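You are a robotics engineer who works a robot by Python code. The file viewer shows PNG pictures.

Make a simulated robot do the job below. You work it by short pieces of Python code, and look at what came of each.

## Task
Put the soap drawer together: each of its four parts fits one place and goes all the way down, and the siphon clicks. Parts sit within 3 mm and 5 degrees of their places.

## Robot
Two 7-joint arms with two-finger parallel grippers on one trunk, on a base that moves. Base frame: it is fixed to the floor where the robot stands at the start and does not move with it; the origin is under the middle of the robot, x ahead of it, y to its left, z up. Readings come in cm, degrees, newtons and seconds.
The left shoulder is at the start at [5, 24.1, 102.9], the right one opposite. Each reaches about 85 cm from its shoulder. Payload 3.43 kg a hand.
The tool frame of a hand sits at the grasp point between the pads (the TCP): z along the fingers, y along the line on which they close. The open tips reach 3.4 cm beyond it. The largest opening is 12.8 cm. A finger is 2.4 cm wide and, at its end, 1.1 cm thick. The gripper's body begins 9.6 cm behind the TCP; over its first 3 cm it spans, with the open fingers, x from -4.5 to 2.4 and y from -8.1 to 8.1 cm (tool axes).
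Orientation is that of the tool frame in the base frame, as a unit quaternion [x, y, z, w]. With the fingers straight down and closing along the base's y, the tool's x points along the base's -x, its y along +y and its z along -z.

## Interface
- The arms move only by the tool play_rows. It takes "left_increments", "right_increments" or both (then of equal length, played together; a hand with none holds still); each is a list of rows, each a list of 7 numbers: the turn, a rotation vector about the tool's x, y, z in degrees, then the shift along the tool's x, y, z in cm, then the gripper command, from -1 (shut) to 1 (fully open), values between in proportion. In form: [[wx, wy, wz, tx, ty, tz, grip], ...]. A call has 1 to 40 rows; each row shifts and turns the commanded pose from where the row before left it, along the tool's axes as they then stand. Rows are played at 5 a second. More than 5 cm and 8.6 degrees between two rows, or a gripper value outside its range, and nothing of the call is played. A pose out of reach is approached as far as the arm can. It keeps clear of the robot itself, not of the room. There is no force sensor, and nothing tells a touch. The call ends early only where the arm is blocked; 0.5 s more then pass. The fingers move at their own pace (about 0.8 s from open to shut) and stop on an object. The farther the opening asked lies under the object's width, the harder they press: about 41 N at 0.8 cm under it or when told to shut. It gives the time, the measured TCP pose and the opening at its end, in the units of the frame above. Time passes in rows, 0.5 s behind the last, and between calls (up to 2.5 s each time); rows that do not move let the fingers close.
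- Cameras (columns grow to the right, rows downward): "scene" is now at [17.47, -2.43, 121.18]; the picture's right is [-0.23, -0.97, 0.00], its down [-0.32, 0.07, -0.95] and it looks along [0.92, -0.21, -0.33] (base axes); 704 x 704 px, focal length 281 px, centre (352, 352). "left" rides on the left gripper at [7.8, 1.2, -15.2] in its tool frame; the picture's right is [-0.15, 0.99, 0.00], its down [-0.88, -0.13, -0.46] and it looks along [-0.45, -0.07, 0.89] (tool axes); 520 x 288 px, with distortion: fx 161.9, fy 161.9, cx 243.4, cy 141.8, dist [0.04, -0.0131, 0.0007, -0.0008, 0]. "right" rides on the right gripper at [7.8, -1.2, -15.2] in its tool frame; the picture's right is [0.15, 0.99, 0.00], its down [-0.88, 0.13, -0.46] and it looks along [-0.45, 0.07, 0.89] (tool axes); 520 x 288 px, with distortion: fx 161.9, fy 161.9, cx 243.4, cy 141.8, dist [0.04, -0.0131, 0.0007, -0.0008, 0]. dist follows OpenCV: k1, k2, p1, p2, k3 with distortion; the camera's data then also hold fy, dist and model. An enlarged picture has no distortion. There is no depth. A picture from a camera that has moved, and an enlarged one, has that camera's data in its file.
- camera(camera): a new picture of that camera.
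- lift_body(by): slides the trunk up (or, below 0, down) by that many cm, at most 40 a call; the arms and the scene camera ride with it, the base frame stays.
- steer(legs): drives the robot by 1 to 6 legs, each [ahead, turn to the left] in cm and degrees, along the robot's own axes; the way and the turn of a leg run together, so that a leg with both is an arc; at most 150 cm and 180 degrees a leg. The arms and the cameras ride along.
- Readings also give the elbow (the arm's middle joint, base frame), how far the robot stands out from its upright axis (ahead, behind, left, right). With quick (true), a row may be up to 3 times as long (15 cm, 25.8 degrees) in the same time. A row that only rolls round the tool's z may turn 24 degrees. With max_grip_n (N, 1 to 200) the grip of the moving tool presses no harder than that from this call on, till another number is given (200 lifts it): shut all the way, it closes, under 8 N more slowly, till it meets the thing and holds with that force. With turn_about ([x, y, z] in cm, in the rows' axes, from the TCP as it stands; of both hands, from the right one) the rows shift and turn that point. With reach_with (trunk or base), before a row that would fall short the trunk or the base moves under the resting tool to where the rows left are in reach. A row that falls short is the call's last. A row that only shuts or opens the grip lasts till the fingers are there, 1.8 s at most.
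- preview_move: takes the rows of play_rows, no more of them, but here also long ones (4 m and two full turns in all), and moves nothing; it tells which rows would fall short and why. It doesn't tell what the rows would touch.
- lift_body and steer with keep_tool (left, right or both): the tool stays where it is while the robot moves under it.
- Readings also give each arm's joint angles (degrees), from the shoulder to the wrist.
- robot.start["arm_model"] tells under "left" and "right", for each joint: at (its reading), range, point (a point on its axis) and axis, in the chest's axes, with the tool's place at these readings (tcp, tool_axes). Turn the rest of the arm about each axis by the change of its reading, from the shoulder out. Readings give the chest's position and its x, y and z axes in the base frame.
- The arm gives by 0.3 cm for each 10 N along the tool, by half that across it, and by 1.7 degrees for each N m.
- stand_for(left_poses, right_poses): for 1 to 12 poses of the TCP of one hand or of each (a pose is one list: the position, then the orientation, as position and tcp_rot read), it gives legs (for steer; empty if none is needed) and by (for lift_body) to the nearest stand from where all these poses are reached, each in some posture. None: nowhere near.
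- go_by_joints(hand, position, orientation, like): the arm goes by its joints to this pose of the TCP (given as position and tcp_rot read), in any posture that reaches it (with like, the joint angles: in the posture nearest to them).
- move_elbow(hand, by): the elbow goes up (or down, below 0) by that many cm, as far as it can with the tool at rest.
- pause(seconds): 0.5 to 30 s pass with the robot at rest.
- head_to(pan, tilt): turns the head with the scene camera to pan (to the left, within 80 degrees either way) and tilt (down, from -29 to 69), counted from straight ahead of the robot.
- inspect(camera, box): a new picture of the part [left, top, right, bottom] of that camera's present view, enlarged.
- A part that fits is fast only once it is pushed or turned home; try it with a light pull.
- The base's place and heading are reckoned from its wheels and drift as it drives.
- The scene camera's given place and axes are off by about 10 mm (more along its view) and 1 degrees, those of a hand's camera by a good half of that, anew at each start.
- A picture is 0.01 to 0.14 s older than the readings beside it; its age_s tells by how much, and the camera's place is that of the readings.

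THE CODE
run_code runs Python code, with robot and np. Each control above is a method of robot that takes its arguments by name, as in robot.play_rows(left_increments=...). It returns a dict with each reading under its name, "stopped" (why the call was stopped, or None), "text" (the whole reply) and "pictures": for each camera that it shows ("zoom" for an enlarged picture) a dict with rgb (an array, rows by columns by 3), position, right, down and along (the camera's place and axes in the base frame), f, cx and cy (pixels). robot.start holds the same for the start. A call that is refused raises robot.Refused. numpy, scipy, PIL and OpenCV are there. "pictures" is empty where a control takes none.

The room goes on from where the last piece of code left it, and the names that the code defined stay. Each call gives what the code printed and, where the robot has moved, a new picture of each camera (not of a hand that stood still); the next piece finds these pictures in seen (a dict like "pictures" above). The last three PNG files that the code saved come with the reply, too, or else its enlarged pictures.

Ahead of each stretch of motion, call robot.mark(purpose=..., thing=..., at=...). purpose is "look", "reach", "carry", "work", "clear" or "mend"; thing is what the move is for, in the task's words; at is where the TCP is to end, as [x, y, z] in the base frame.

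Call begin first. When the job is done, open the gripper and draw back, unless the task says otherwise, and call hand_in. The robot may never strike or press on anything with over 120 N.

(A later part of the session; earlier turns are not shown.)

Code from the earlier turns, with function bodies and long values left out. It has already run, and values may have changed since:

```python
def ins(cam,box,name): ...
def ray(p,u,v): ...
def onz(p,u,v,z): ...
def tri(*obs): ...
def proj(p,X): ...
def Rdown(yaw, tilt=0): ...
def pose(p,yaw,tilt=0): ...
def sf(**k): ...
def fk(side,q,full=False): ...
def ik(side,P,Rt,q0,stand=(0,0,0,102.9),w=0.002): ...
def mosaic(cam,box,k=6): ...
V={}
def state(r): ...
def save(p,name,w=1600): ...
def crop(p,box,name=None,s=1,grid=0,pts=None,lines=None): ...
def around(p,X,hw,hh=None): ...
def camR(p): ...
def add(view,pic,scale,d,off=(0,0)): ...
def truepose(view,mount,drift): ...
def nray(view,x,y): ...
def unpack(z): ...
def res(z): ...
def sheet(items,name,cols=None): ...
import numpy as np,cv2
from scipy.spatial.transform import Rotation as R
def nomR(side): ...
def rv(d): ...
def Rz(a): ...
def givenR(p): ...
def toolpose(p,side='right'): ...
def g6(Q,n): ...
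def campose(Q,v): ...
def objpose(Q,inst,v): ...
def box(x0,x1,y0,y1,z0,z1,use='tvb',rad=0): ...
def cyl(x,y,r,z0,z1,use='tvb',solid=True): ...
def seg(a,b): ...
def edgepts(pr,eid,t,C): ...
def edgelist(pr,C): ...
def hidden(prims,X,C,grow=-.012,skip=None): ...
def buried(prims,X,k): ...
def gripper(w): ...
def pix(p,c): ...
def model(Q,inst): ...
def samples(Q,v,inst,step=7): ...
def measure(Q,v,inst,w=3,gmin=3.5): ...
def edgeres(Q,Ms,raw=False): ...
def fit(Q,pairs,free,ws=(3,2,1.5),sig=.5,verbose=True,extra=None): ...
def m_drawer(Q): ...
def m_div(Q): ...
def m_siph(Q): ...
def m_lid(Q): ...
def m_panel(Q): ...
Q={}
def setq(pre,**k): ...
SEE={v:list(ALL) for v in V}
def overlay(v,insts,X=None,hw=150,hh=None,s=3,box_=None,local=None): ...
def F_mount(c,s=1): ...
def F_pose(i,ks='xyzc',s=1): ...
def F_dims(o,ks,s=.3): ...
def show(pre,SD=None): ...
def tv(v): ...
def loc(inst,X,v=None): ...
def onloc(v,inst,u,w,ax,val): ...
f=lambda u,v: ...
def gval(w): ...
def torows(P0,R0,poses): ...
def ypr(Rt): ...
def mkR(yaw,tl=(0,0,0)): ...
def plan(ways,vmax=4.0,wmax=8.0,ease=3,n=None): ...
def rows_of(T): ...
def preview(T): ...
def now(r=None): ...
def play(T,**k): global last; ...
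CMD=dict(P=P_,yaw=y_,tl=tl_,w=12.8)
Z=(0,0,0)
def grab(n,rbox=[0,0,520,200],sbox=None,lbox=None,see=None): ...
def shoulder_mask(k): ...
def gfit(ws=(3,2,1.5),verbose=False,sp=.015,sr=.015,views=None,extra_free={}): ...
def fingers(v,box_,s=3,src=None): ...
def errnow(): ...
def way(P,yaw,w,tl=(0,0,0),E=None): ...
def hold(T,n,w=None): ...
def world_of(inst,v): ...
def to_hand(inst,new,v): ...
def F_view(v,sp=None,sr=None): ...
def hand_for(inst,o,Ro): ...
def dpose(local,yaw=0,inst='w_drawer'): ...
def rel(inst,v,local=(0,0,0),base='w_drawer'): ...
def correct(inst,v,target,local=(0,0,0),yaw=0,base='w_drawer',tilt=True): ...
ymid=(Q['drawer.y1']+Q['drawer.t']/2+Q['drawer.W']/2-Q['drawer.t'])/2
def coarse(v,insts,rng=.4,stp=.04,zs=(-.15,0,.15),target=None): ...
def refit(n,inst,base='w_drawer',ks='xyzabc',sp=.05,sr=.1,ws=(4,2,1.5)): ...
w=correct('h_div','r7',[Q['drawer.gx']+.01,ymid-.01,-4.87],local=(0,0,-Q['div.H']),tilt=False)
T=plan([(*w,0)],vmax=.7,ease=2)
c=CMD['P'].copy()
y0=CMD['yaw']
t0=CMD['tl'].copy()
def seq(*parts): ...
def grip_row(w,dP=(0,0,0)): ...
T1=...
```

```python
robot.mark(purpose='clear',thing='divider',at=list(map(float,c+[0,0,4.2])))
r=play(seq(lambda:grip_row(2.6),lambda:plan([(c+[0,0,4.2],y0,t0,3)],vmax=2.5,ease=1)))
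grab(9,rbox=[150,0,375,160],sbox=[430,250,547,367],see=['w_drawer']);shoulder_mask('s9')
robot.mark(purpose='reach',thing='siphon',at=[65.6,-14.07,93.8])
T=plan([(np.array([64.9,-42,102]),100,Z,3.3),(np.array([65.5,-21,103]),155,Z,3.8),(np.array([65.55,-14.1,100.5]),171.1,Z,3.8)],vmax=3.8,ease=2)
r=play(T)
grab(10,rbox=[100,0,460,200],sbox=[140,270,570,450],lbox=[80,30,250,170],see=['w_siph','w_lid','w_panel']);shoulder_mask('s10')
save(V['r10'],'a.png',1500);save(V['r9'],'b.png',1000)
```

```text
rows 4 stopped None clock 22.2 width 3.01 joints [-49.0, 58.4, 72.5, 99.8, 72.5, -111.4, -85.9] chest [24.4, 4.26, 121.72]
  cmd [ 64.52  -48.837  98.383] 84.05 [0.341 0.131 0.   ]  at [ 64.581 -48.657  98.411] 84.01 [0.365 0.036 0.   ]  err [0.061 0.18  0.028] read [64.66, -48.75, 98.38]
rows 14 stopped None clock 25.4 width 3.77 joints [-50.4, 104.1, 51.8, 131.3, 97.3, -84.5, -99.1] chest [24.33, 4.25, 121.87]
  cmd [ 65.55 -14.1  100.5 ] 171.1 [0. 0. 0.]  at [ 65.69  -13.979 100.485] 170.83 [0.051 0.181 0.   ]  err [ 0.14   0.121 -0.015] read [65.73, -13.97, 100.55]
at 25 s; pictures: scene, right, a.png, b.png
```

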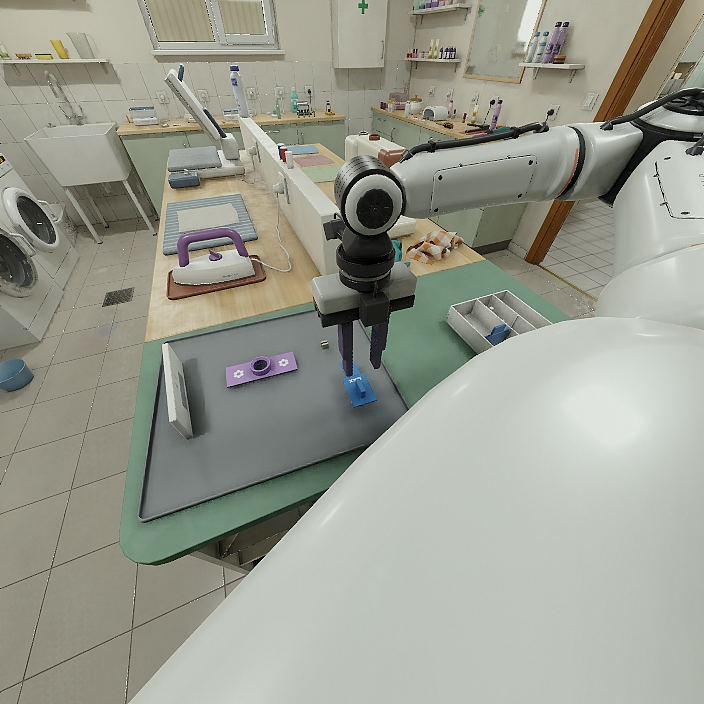

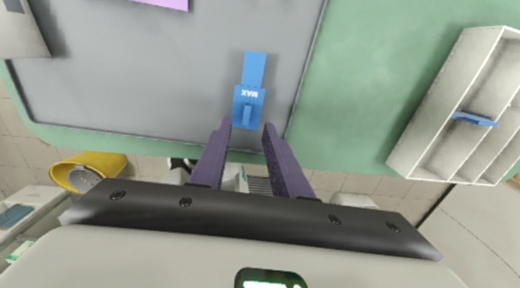

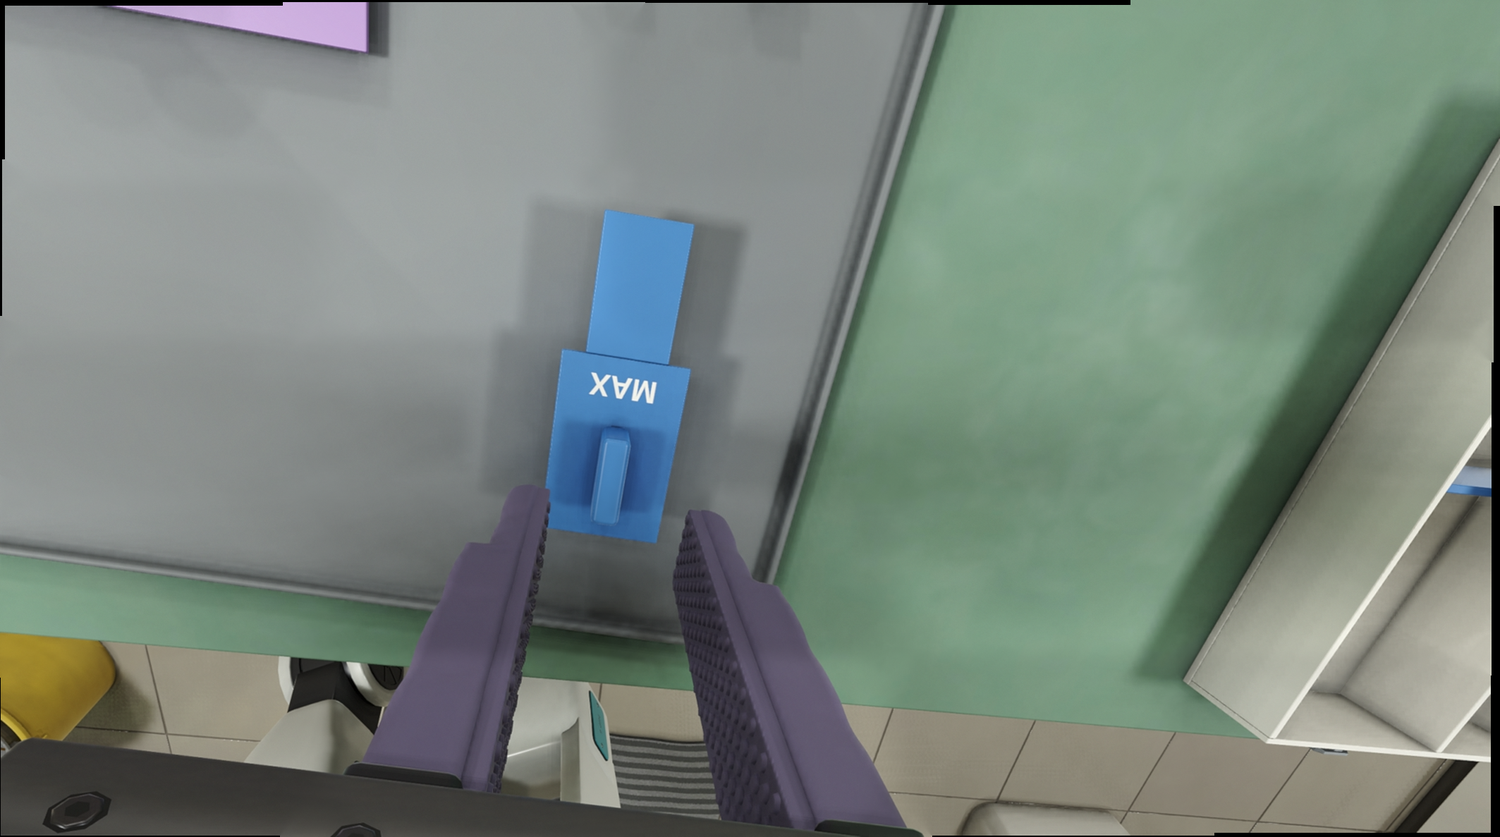

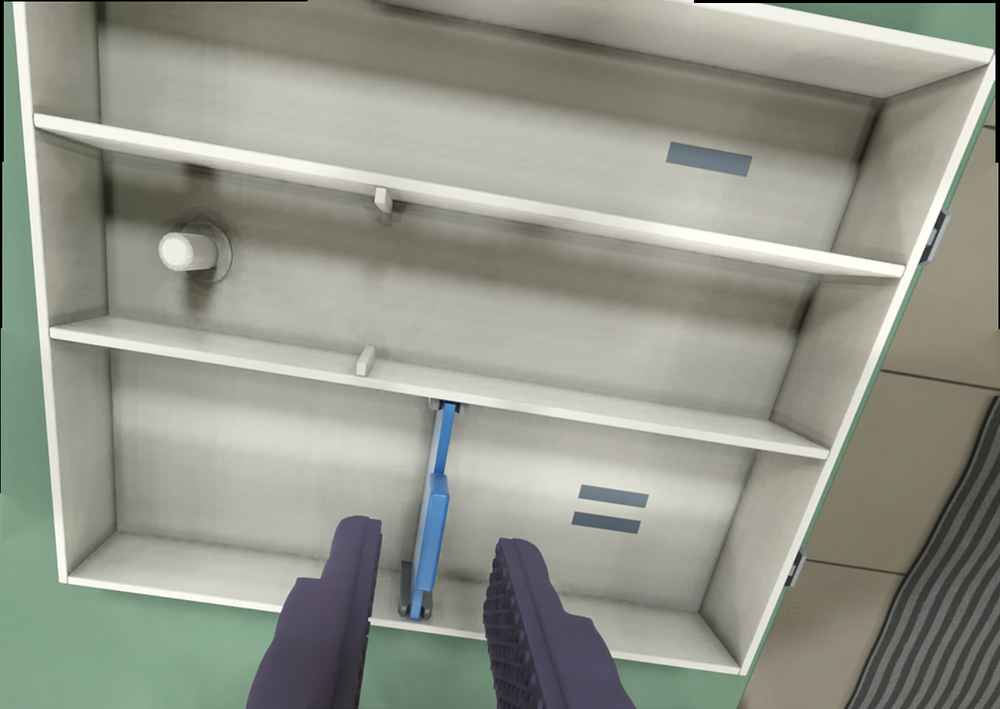

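```python
def copyq(a,b):
    for k in 'xyzabc': Q[b+'.'+k]=Q.get(a+'.'+k,0.)
refit(10,None,base=['w_siph','w_lid','w_panel'])
copyq('w_drawer','w_drawer_b')
fit(Q,[('s10','w_drawer_b')],F_pose('w_drawer_b','xyc',.1),ws=(2,1.5));show('w_drawer');show('w_drawer_b')
for k in ['r8','s8','r9','s9']: SEE[k]=['w_drawer_b']
refit(9,None,base='w_drawer_b')
SEE['s10']=['w_siph','w_lid','w_panel','w_drawer_b'];SEE['r10']=['w_siph','w_lid','w_drawer_b']
setq('siph',tz=-.12)
SD=gfit(ws=(2,1.5),views=[v for v in V if v[1:] in('0','1','2','3','4','5','9','10')])
for pre in ['m_scene','m_right','w_siph','w_drawer','w_drawer_b','drawer','siph','e_r10']: show(pre,SD)
sheet([overlay('r10',['w_siph'],hw=140,hh=270,s=2,local=[3,0,0]),overlay('r9',['w_drawer_b'],hw=110,hh=100,s=5,local=[20.5,-1.5,-3])],'a.png')
sheet([(tv('r4'),around(tv('r4'),objpose(Q,'w_siph',0)[0]+[2.5,-.4,0],330,150),2.5,50)],'b.png')
```

```text
coarse r10 [ 7.692 -0.04  -0.08   0.   ]
r10/w_siph n202 0.20; r10/w_lid n30 0.16
e_r10 x=-0.056 y=-0.076 z=0.012 a=-0.024 b=-0.022 c=0.192
coarse s10 [ 7.338 -0.    -0.     0.   ]
s10/w_siph n163 0.16; s10/w_lid n150 0.12; s10/w_panel n136 0.21
e_s10 x=0.028 y=0.026 z=0.014 a=-0.027 b=0.027 c=-0.022
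coarse l10 [ 7.549  0.08   0.12  -0.15 ]
l10/w_siph n119 0.27; l10/w_lid n94 0.21; l10/w_panel n113 0.21
e_l10 x=0.060 y=0.075 z=-0.072 a=0.058 b=-0.017 c=-0.003
s10/w_drawer_b n297 0.13
w_drawer x=52.131 y=-52.558 z=91.007 c=-5.900
w_drawer_b x=52.129 y=-52.512 z=91.007 a=0.000 b=0.000 c=-5.865
coarse r9 [ 7.27 -0.04 -0.08  0.  ]
r9/w_drawer_b n441 0.21
e_r9 x=0.002 y=-0.060 z=-0.051 a=-0.023 b=0.063 c=0.034
coarse s9 [ 7.101  0.04  -0.08   0.   ]
s9/w_drawer_b n195 0.13
e_s9 x=-0.019 y=-0.039 z=0.035 a=0.015 b=0.004 c=0.008
m_scene x=0.223(0.05) y=-0.203(0.09) z=1.107(0.08) a=0.726(0.02) b=0.144(0.04) c=0.162(0.04)
m_right x=-0.353(0.04) y=0.163(0.06) z=0.372(0.11) a=0.264(0.04) b=-0.325(0.04) c=-0.324(0.05)
w_siph x=65.645(0.04) y=-14.029(0.04) z=90.125(0.12) c=-8.882(0.05) a=0.011(0.05) b=0.891(0.04)
w_drawer x=52.129(0.05) y=-52.490(0.05) z=90.990(0.12) c=-5.939(0.05)
w_drawer_b x=52.151(0.05) y=-52.445(0.06) z=90.966(0.12) a=-0.030(0.03) b=-0.001(0.04) c=-5.918(0.07)
drawer L=23.949(0.02) W=17.970(0.02) H=5.000 t=0.285(0.00) y1=1.049(0.00) y2=-4.051(0.00) gx=11.961(0.01) gg=0.393(0.00) gw=0.395(0.00) gd=0.422(0.01) gz=-0.400 rx=14.729(0.01) rw=0.283(0.00) rd=0.375(0.00) rz=-0.135(0.02) px=20.459(0.02) py=-1.508(0.00) pr=0.498(0.00) pz=-1.270 k1=0.672(0.01) k0=0.356(0.01) kc=0.033(0.01) ky=5.002(0.01) kw=1.360(0.01) kb=-4.554(0.01) kz=-0.350 kn=0.600
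siph x0=-2.753(0.01) x1=3.990(0.01) W=4.639(0.01) t=0.252(0.00) x2=8.498(0.01) tw=2.968(0.00) tz=-0.016(0.01) tt=0.176 hx=0.023(0.01) hl=3.100(0.01) ht=0.949(0.00) hh=2.115(0.01) r=0.837(0.00) H=3.670(0.02)
e_r10 x=-0.004(0.05) y=-0.007(0.06) z=0.043(0.03) a=-0.032(0.04) b=0.007(0.05) c=0.130(0.03)
at 25 s; pictures: a.png, b.png
```

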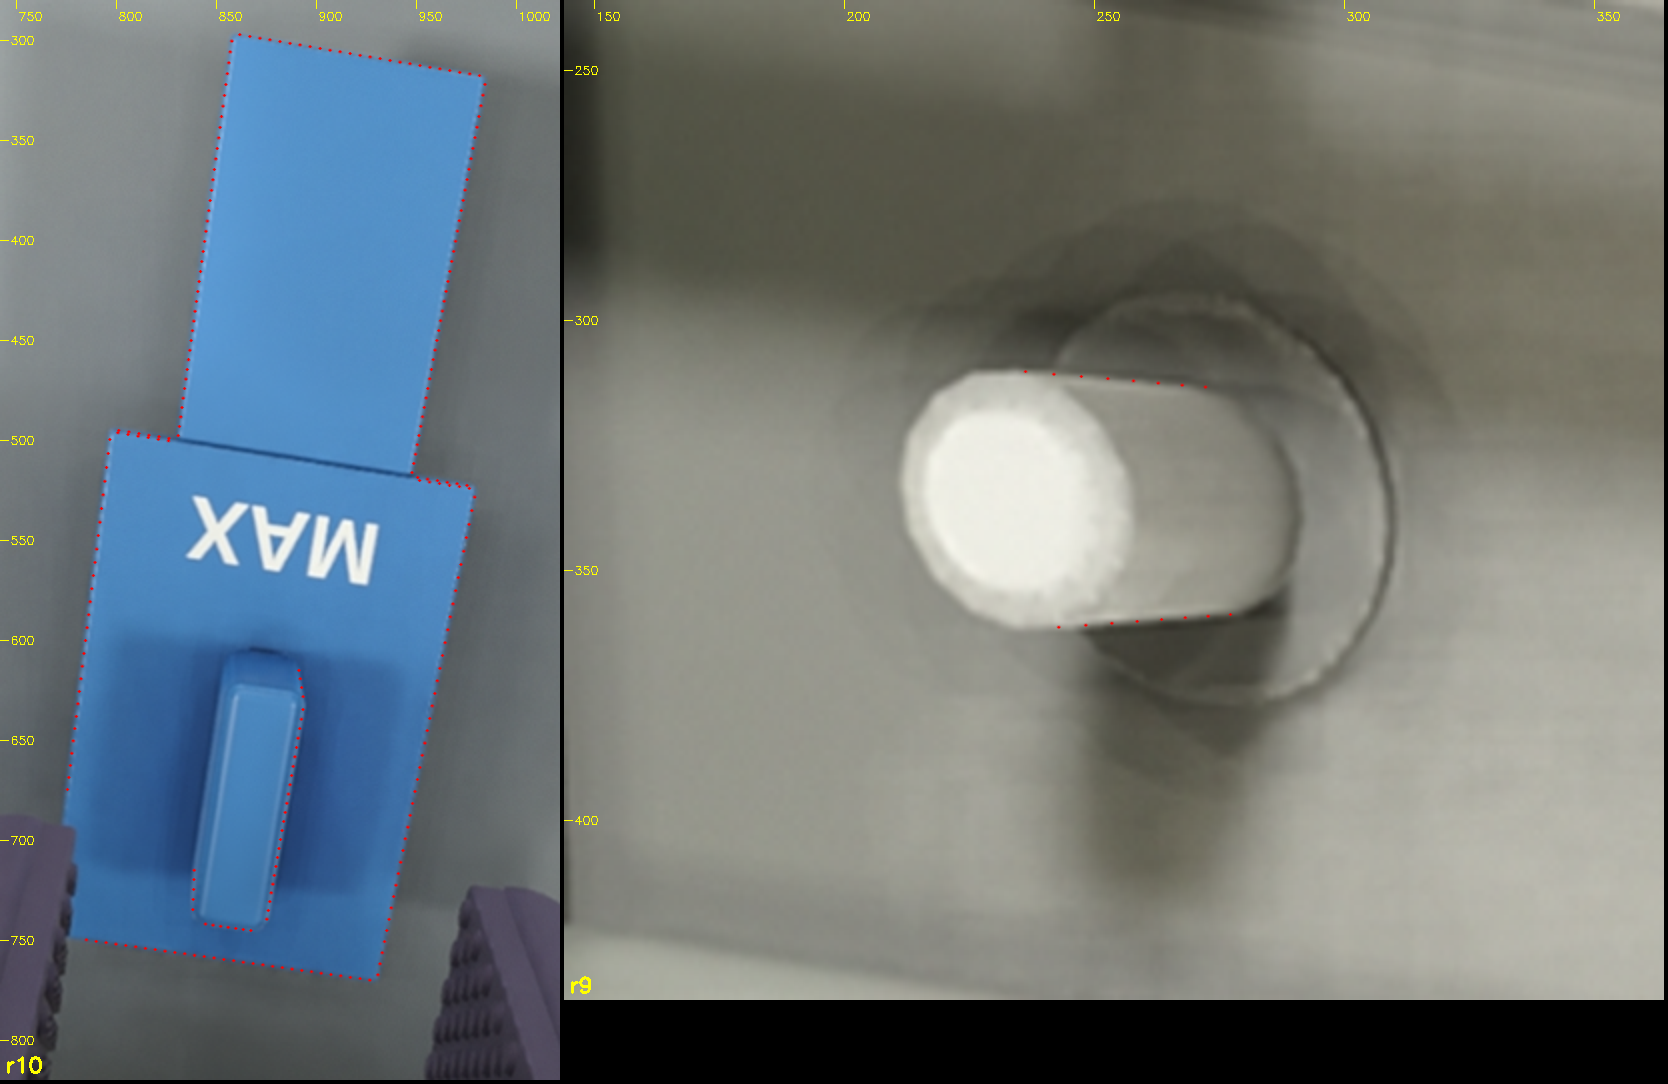

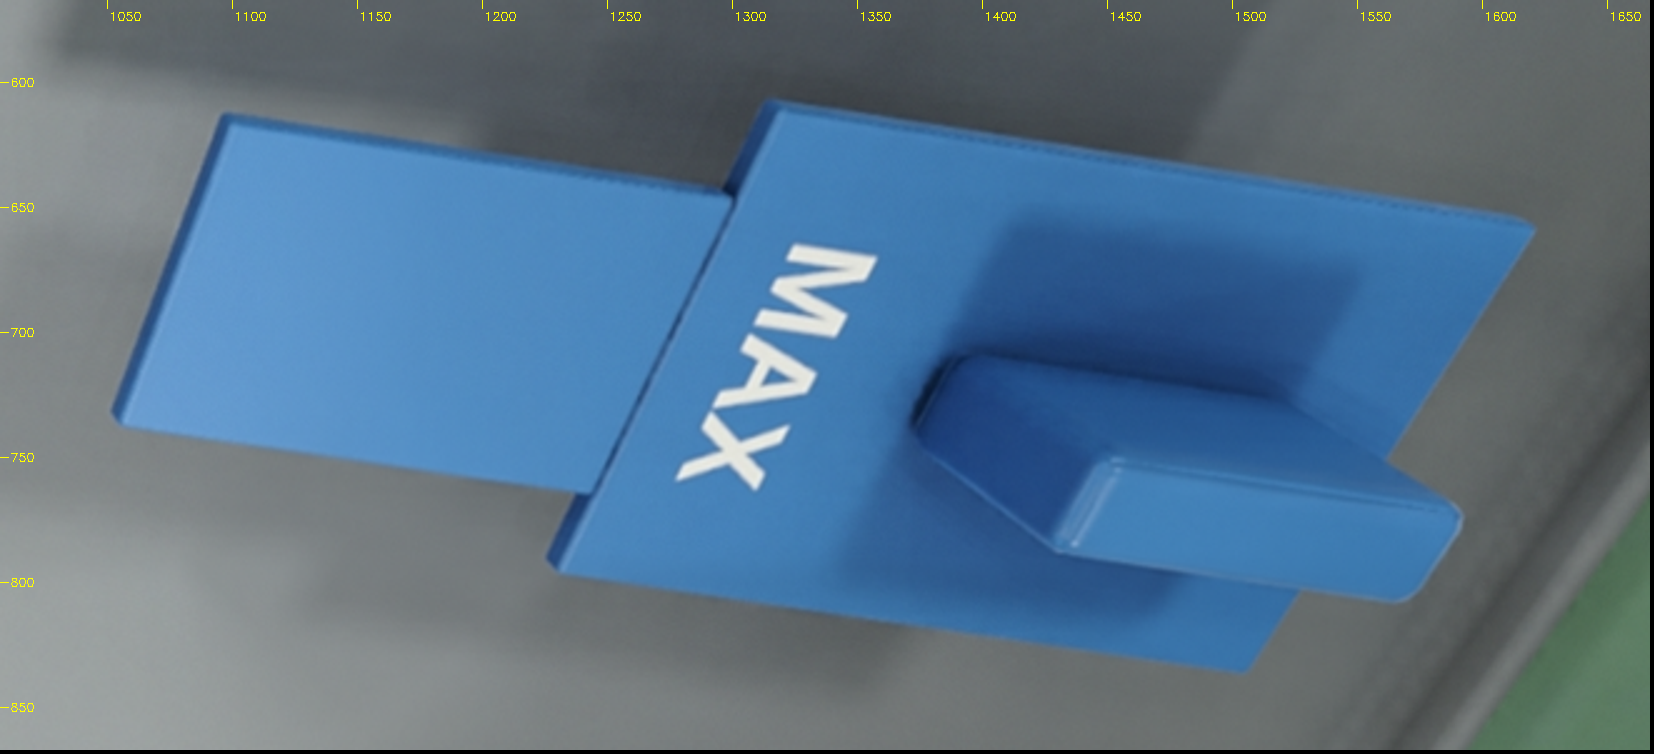

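```python
def truetool(v):
    P,Rt=toolpose(V[v]);e=g6(Q,'e_'+v);P=V[v]['position']+e[:3]+rv(e[3:])@(P-V[v]['position']);return P,rv(e[3:])@Rt
def E_of(v):
    P,Rt=truetool(v);y,tl=ypr(R.from_matrix(Rt));return P-CMD['P'],(y-CMD['yaw']+180)%360-180,tl-CMD['tl']
E=E_of('r10');print(E)
setq('h_siph',x=0,y=0,z=-3.62,a=0,b=0,c=180)
P1,y1,tl1=hand_for('h_siph',*objpose(Q,'w_siph',0));print(P1,y1,tl1)
T=plan([way(P1,y1%360,3.0,tl1,E=E)],vmax=2.0,ease=2)
T=hold(T,1);T=hold(T,1,0)
robot.mark(purpose='reach',thing='siphon',at=list(map(float,P1)))
r=play(T,max_grip_n=200)
grab(11,rbox=[170,0,460,200],sbox=[140,270,570,450],see=['w_lid','w_panel','w_drawer_b']);shoulder_mask('s11');SEE['r11']=['w_drawer_b']
refit(11,None,base=['w_drawer_b'])
for k in ['r11','s11']: SEE[k]=SEE[k]+['h_siph']
coarse('r11',['h_siph'],target='h_siph',zs=(0,))
fit(Q,[('r11','h_siph'),('s11','h_siph')],F_pose('h_siph','xyzabc',.2),ws=(4,2,1.5));show('h_siph')
sheet([overlay('r11',['h_siph'],hw=170,hh=300,s=1.5,local=[3,0,0]),overlay('s11',['h_siph'],hw=150,hh=150,s=3,local=[2,0,0])],'a.png')
```

```text
(array([0.133, 0.087, 0.029]), np.float64(-0.1392881697677808), array([0.019, 0.189, 0.   ]))
[ 65.7   -14.038  93.744] 171.1177480072891 [0.148 0.879 0.   ]
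rows 8 stopped None clock 27.7 width 0.9 joints [-49.8, 109.1, 34.6, 130.5, 89.2, -69.5, -97.8] chest [24.33, 4.25, 121.82]
  cmd [ 65.567 -14.126  93.715] 171.26 [0.129 0.69  0.   ]  at [ 65.606 -14.05   93.691] 171.14 [0.169 0.722 0.   ]  err [ 0.039  0.076 -0.025] read [65.82, -13.99, 93.65]
coarse r11 [8.   0.28 0.28 0.15]
r11/w_drawer_b n24 0.10
e_r11 x=0.050 y=-0.024 z=-0.024 a=-0.001 b=-0.031 c=0.040
coarse s11 [ 7.329 -0.    -0.     0.   ]
s11/w_drawer_b n308 0.11
e_s11 x=0.006 y=-0.007 z=-0.077 a=-0.043 b=-0.020 c=0.003
coarse r11 [ 7.91 -0.04  0.04  0.  ]
r11/h_siph n210 0.24; s11/h_siph n115 0.35
h_siph x=-0.045 y=0.050 z=-3.589 a=0.249 b=0.060 c=179.971
at 28 s; pictures: scene, right, a.png
```

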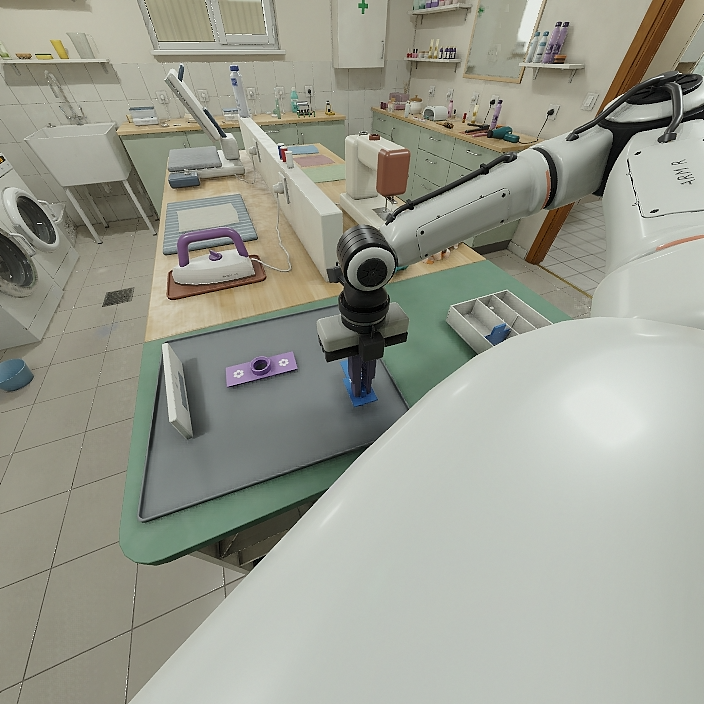

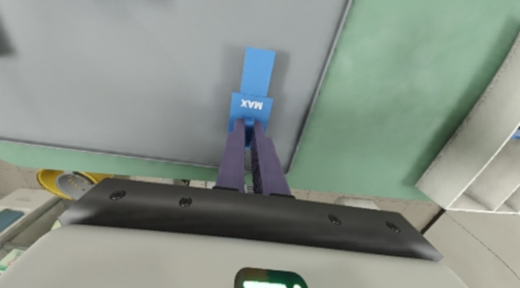

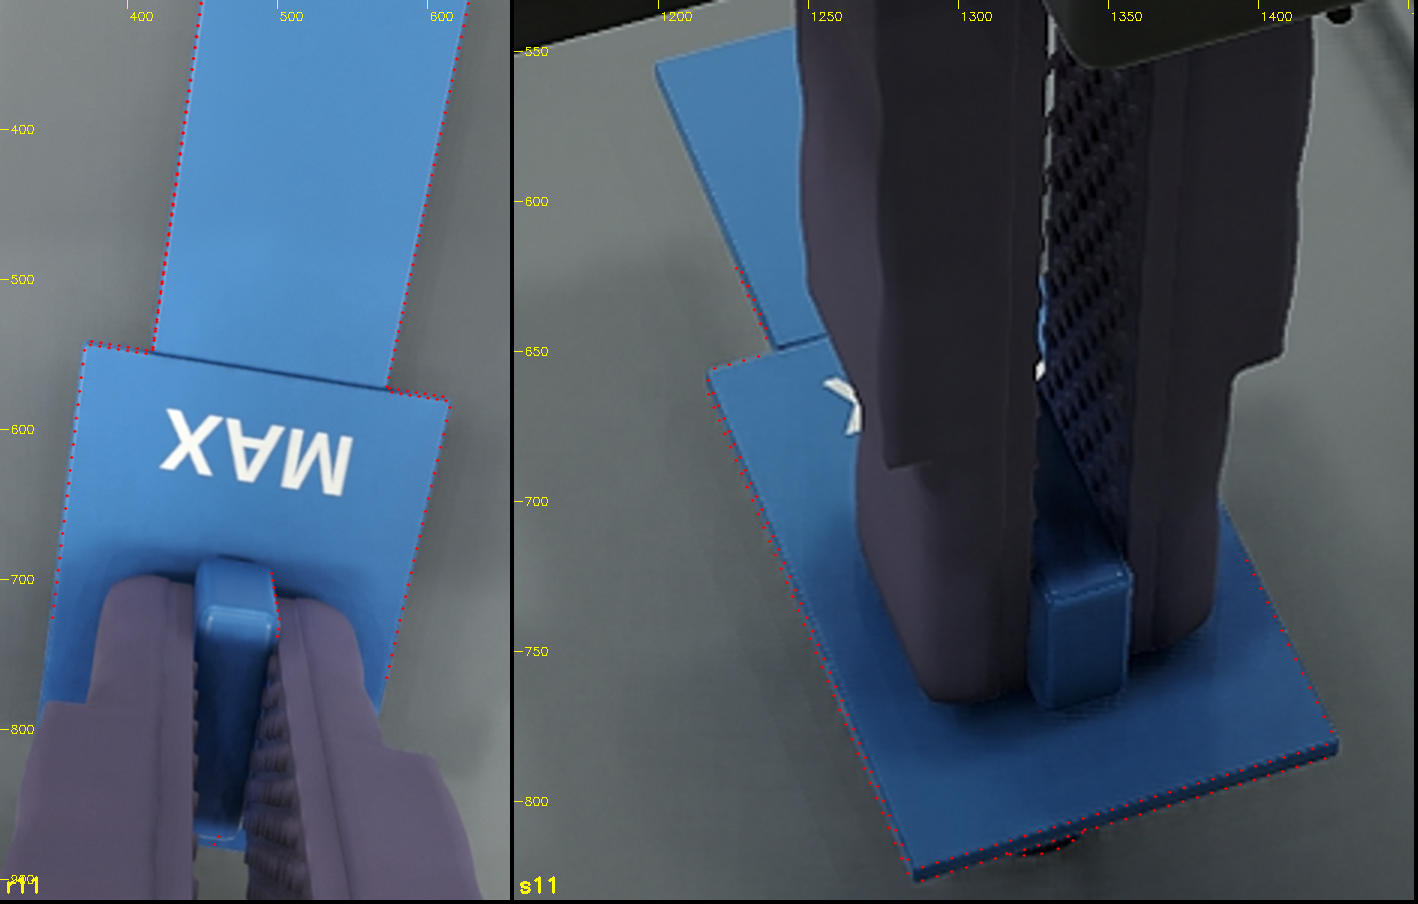

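```python
D='w_drawer_b';setq(D,a=0,b=0)
PY=(Q['drawer.y1']+Q['drawer.y2'])/2;print(PY)
P1,y1,tl1=hand_for('h_siph',*dpose([Q['drawer.px'],PY,Q['siph.H']+.4],180,D));print(P1,y1,tl1)
wE=way(P1,y1,0,tl1,E=(np.array([.06,.1,.05]),0.05,np.array([-.1,-.1,0])))
c=CMD['P'].copy()
T=plan([(c+[0.05,0,4.6],CMD['yaw'],CMD['tl'],0),(np.array([66.3,-17.5,101.5]),153,Z,0),(np.array([69.5,-37,102.5]),70,Z,0),(np.array([72,-54,101.3]),4,Z,0),wE],vmax=2.6,wmax=8.3,ease=2)
print(T[:,:4]);preview(T)
```

```text
-1.5005726659862622
[ 72.388 -56.117  98.624] -5.889087498995208 [0.253 0.034 0.   ]
[[ 65.568 -14.126  94.566 171.257]
 [ 65.581 -14.126  96.266 171.257]
 [ 65.645 -14.209  98.806 170.788]
 [ 65.931 -15.58  100.55  163.159]
 [ 66.225 -17.101 101.405 155.022]
 [ 66.532 -18.759 101.661 146.881]
 [ 66.844 -20.503 101.849 138.74 ]
 [ 67.157 -22.317 102.01  130.598]
 [ 67.472 -24.191 102.144 122.456]
 [ 67.787 -26.115 102.254 114.315]
 [ 68.103 -28.077 102.342 106.173]
 [ 68.419 -30.068 102.408  98.032]
 [ 68.735 -32.078 102.456  89.89 ]
 [ 69.049 -34.095 102.485  81.749]
 [ 69.362 -36.111 102.499  73.607]
 [ 69.674 -38.13  102.496  65.466]
 [ 69.989 -40.213 102.468  57.324]
 [ 70.305 -42.346 102.411  49.183]
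 [ 70.621 -44.505 102.32   41.041]
 [ 70.935 -46.668 102.189  32.899]
 [ 71.245 -48.811 102.014  24.758]
 [ 71.549 -50.91  101.785  16.616]
 [ 71.843 -52.933 101.493   8.475]
 [ 72.122 -54.824 100.698   0.404]
 [ 72.26  -55.762  99.289  -3.848]
 [ 72.328 -56.217  98.574  -5.939]]
26 every row is in reach
at 28 s; pictures: scene
```

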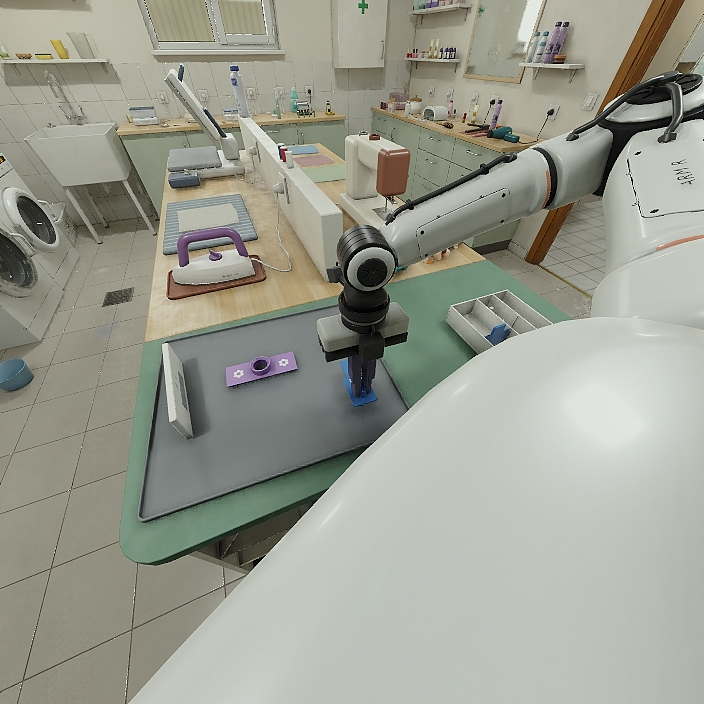

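```python
robot.mark(purpose='carry',thing='siphon',at=[72.39,-56.12,93.8])
r=play(T)
def look(n,inst,rbox=[130,0,390,200],sbox=[430,250,547,367],**k):
    grab(n,rbox=rbox,sbox=sbox,see=[D]+PLACED+([inst] if inst else []));shoulder_mask('s%d'%n)
    refit(n,inst,base=D,**k)
def place(name,obj,local,yaw=0):
    o,Ro=dpose(local,yaw,D);setq(name,x=o[0],y=o[1],z=o[2],a=0,b=0,c=Q[D+'.c']+yaw)
place('w_div_c','div',[Q['drawer.gx'],ymid,-.2]);PLACED=['w_div_c']
look(12,'h_siph')
print(rel('h_siph','r12',base=D),rel('h_siph','r12',(0,0,-Q['siph.H']),base=D))
sheet([overlay('r12',['h_siph',D],hw=300,hh=380,s=1.3,local=[3,0,0]),overlay('s12',['h_siph',D],hw=150,hh=150,s=3.3,local=[2,0,-2])],'a.png')
```

```text
rows 26 stopped None clock 33.4 width 0.9 joints [-38.4, 75.6, 58.5, 67.0, 72.0, -103.1, -10.1] chest [24.44, 4.37, 121.44]
  cmd [ 72.328 -56.217  98.574] -5.94 [0.353 0.134 0.   ]  at [ 72.485 -56.126  98.534] -6.19 [0.268 0.347 0.   ]  err [ 0.157  0.09  -0.04 ] read [72.51, -56.19, 98.5]
coarse r12 [ 6.809 -0.08  -0.12   0.   ]
r12/w_drawer_b n257 0.22
e_r12 x=-0.062 y=-0.126 z=0.011 a=0.009 b=-0.042 c=0.314
coarse s12 [ 7.394  0.08  -0.16  -0.15 ]
s12/w_drawer_b n245 0.12
e_s12 x=0.022 y=-0.053 z=0.013 a=0.013 b=0.042 c=0.026
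r12/h_siph n216 0.12; s12/h_siph n159 0.35
h_siph x=-0.045 y=0.052 z=-3.543 a=0.092 b=0.319 c=180.040
(array([20.496, -1.585,  4.043]), np.float64(-179.92), array([ 0.15 ,  0.014, -0.   ])) (array([20.495, -1.575,  0.373]), np.float64(-179.92), array([ 0.15 ,  0.014, -0.   ]))
at 33 s; pictures: scene, right, a.png
```

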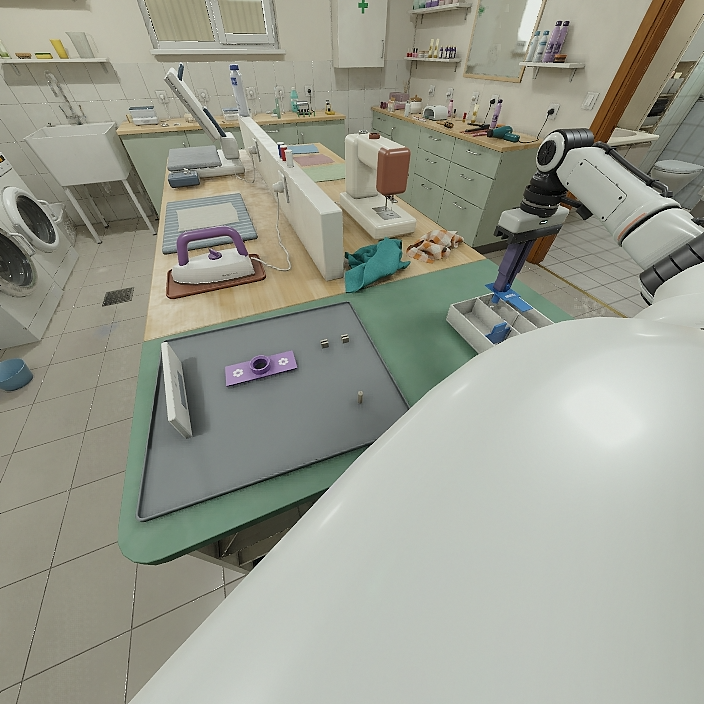

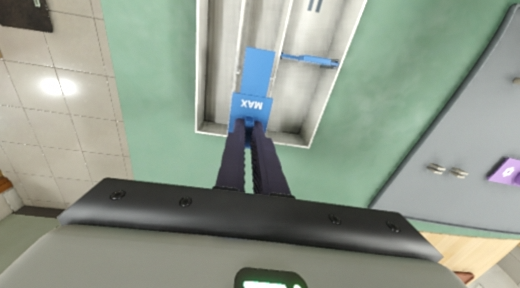

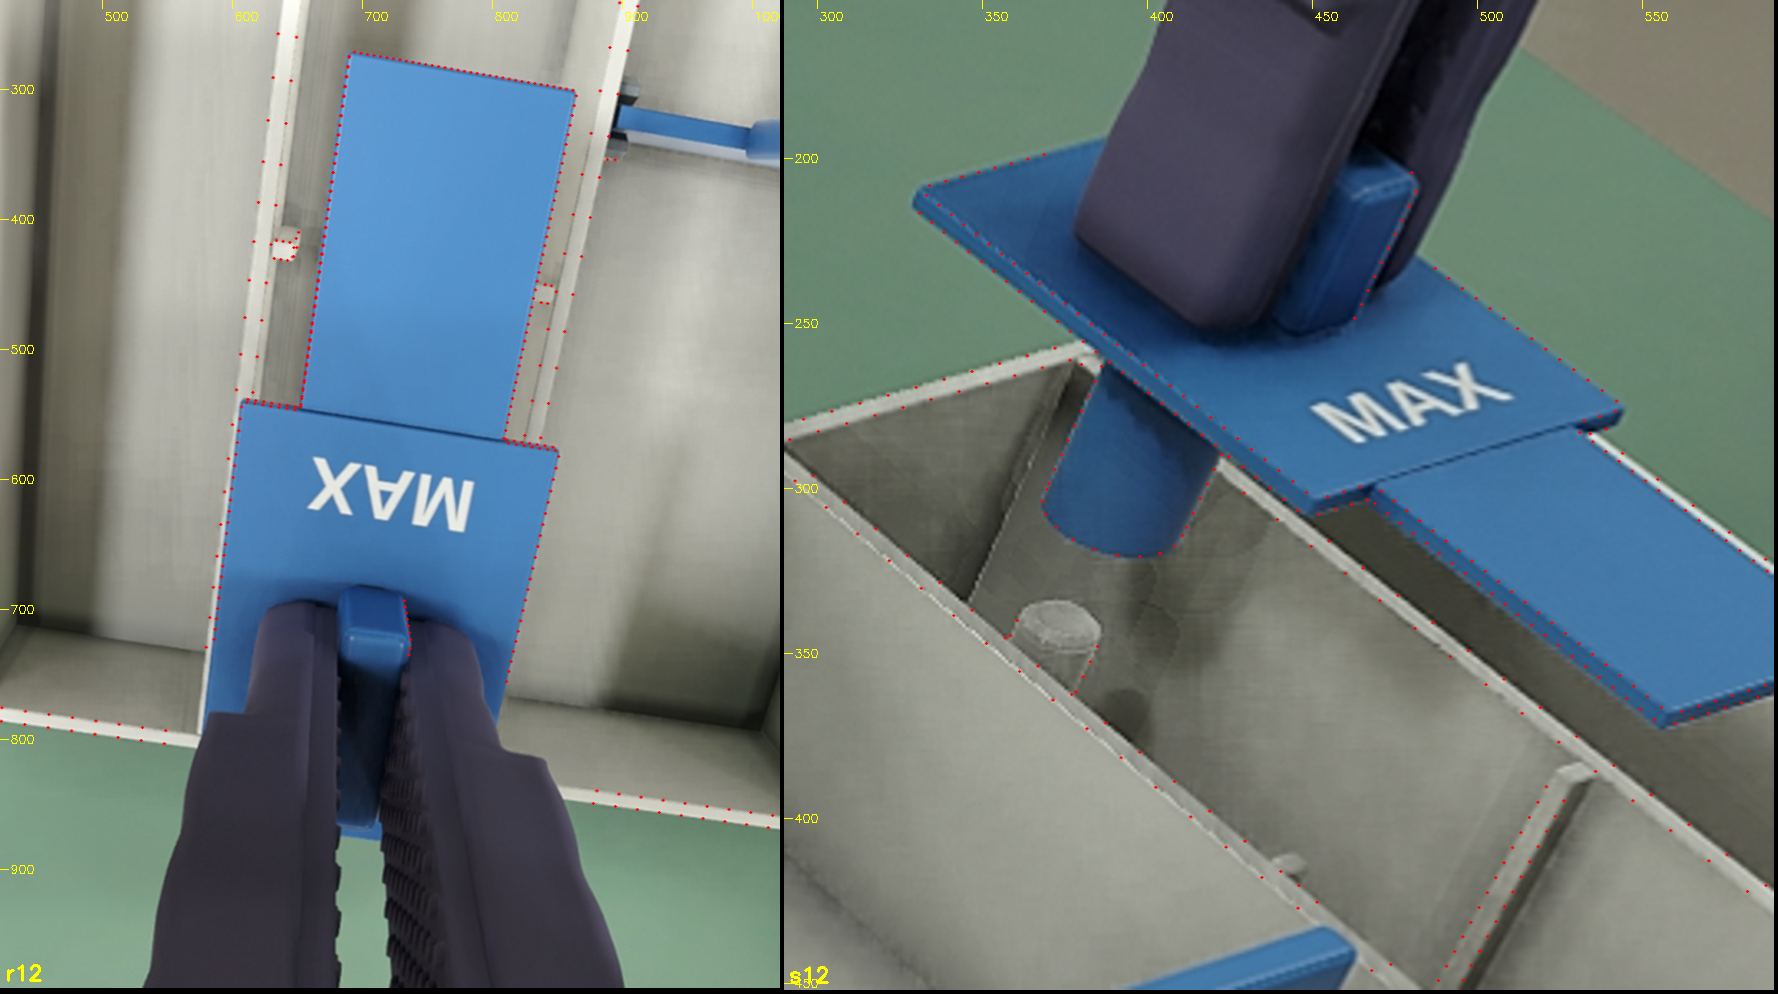

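```python
w=correct('h_siph','r12',[Q['drawer.px'],PY,-3.0],local=(0,0,-Q['siph.H']),yaw=180,base=D);print(w,CMD)
T=plan([(*w,0)],vmax=.55,ease=1)
T[:,:2]=w[0][:2];T[:,3]=w[1];T[:,4:7]=w[2]
r=play(T)
look(13,'h_siph')
print(rel('h_siph','r13',base=D),rel('h_siph','r13',(0,0,-Q['siph.H']),base=D))
sheet([overlay('r13',['h_siph',D],hw=240,hh=380,s=1.3,local=[3,0,0]),overlay('s13',['h_siph',D],hw=150,hh=150,s=3.3,local=[2,0,-1])],'a.png')
```

```text
(array([ 72.3  , -56.12 ,  95.201]), np.float64(-6.020451316263717), array([0.203, 0.135, 0.   ])) {'P': array([ 72.328, -56.217,  98.574]), 'yaw': np.float64(-5.939087498995207), 'tl': array([0.353, 0.134, 0.   ]), 'w': np.float64(0.0)}
rows 8 stopped None clock 35.3 width 0.9 joints [-39.9, 74.3, 54.2, 67.2, 73.9, -97.6, -9.6] chest [24.39, 4.28, 121.47]
  cmd [ 72.3   -56.12   95.201] -6.02 [0.203 0.135 0.   ]  at [ 72.432 -56.028  95.243] -5.99 [0.197 0.354 0.   ]  err [0.132 0.092 0.042] read [72.46, -55.98, 95.21]
coarse r13 [ 7.428 -0.04  -0.04   0.   ]
r13/w_drawer_b n267 0.25
e_r13 x=-0.045 y=-0.061 z=0.033 a=0.070 b=0.025 c=-0.009
coarse s13 [ 7.427  0.16  -0.2   -0.15 ]
s13/w_drawer_b n203 0.16
e_s13 x=0.016 y=-0.039 z=0.015 a=0.016 b=0.026 c=0.018
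r13/h_siph n215 0.22; s13/h_siph n135 0.20
h_siph x=-0.039 y=0.052 z=-3.533 a=0.217 b=0.327 c=180.039
(array([20.432, -1.455,  0.775]), np.float64(179.96), array([ 0.009,  0.077, -0.   ])) (array([20.427, -1.455, -2.895]), np.float64(179.96), array([ 0.009,  0.077, -0.   ]))
at 35 s; pictures: scene, right, a.png
```

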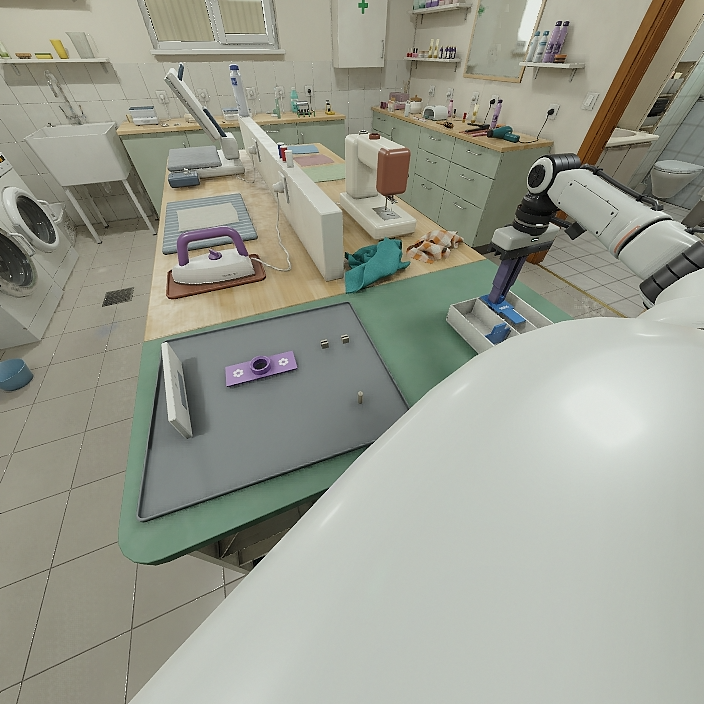

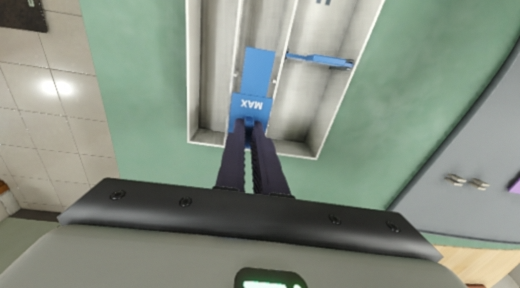

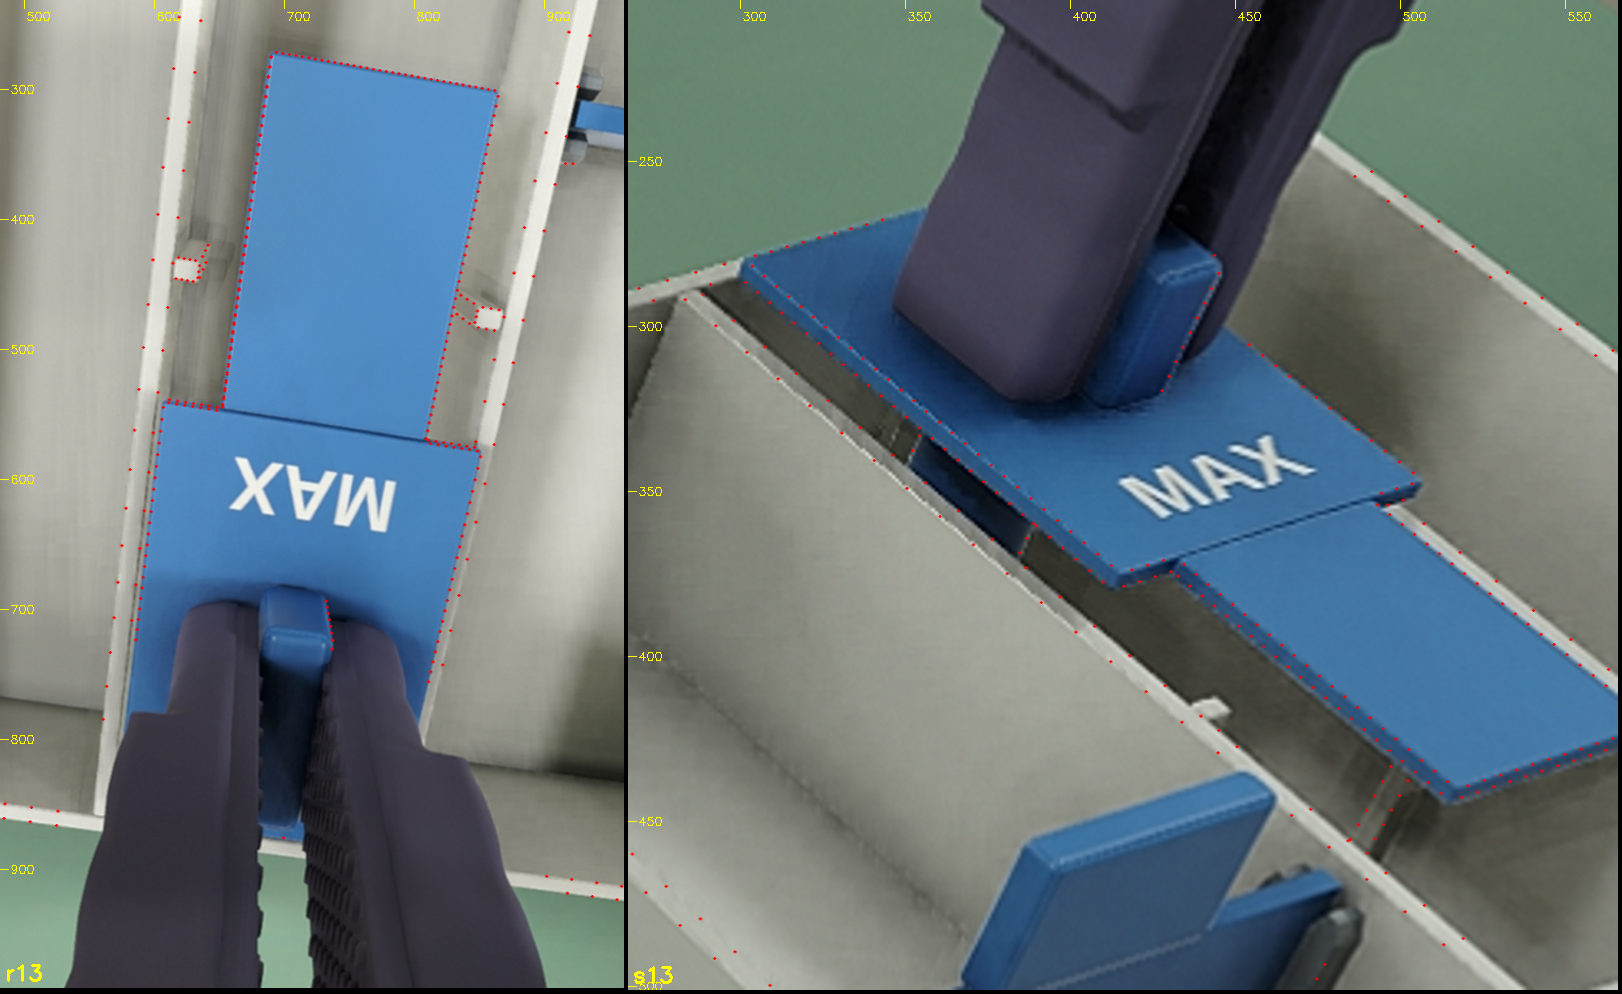

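```python
print('post base',onloc('r9',D,291.3,338,0,Q['drawer.px']-.5),'post top',onloc('r9',D,232.5,336,0,Q['drawer.px']),'collar edge at z -4.4',onloc('r9',D,308.5,340,2,-4.4))
w=correct('h_siph','r13',[Q['drawer.px']-.01,PY,-4.6],local=(0,0,-Q['siph.H']),yaw=180,base=D,tilt=False);print(w,CMD)
T=plan([(*w,0)],vmax=.35,ease=1)
T[:,:2]=w[0][:2];T[:,3]=w[1]
robot.mark(purpose='work',thing='siphon',at=[72.39,-56.12,93.8])
r=play(T)
look(14,'h_siph')
print(rel('h_siph','r14',base=D),rel('h_siph','r14',(0,0,-Q['siph.H']),base=D))
sheet([overlay('r14',['h_siph',D],hw=240,hh=380,s=1.3,local=[3,0,0]),overlay('s14',['h_siph',D],hw=150,hh=150,s=3.3,local=[2,0,0])],'a.png')
```

```text
post base [19.959 -1.549 -4.239] post top [20.459 -1.511 -1.154] collar edge at z -4.4 [19.58  -1.562 -4.4  ]
(array([ 72.318, -56.168,  93.496]), np.float64(-5.976645307969136), array([0.203, 0.135, 0.   ])) {'P': array([ 72.3  , -56.12 ,  95.201]), 'yaw': np.float64(-6.020451316263717), 'tl': array([0.203, 0.135, 0.   ]), 'w': np.float64(0.0)}
rows 6 stopped None clock 36.7 width 0.9 joints [-39.5, 74.2, 51.1, 66.4, 74.7, -95.0, -9.7] chest [24.33, 4.44, 121.49]
  cmd [ 72.318 -56.168  93.496] -5.98 [0.203 0.135 0.   ]  at [ 72.557 -56.148  93.85 ] -6.04 [0.148 0.297 0.   ]  err [0.24  0.019 0.354] read [72.51, -56.16, 93.91]
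coarse r14 [ 7.446 -0.16   0.04   0.   ]
r14/w_drawer_b n266 0.21
e_r14 x=-0.112 y=0.043 z=-0.008 a=-0.033 b=0.092 c=0.070
coarse s14 [ 7.434 -0.    -0.04   0.   ]
s14/w_drawer_b n228 0.13
e_s14 x=0.007 y=-0.036 z=0.036 a=0.026 b=0.043 c=0.014
r14/h_siph n221 0.20; s14/h_siph n55 0.18
h_siph x=-0.044 y=0.043 z=-3.521 a=0.228 b=0.365 c=179.965
(array([20.47 , -1.502, -0.658]), np.float64(179.91), array([-0.155,  0.035,  0.   ])) (array([20.468, -1.512, -4.327]), np.float64(179.91), array([-0.155,  0.035,  0.   ]))
at 37 s; pictures: scene, right, a.png
```

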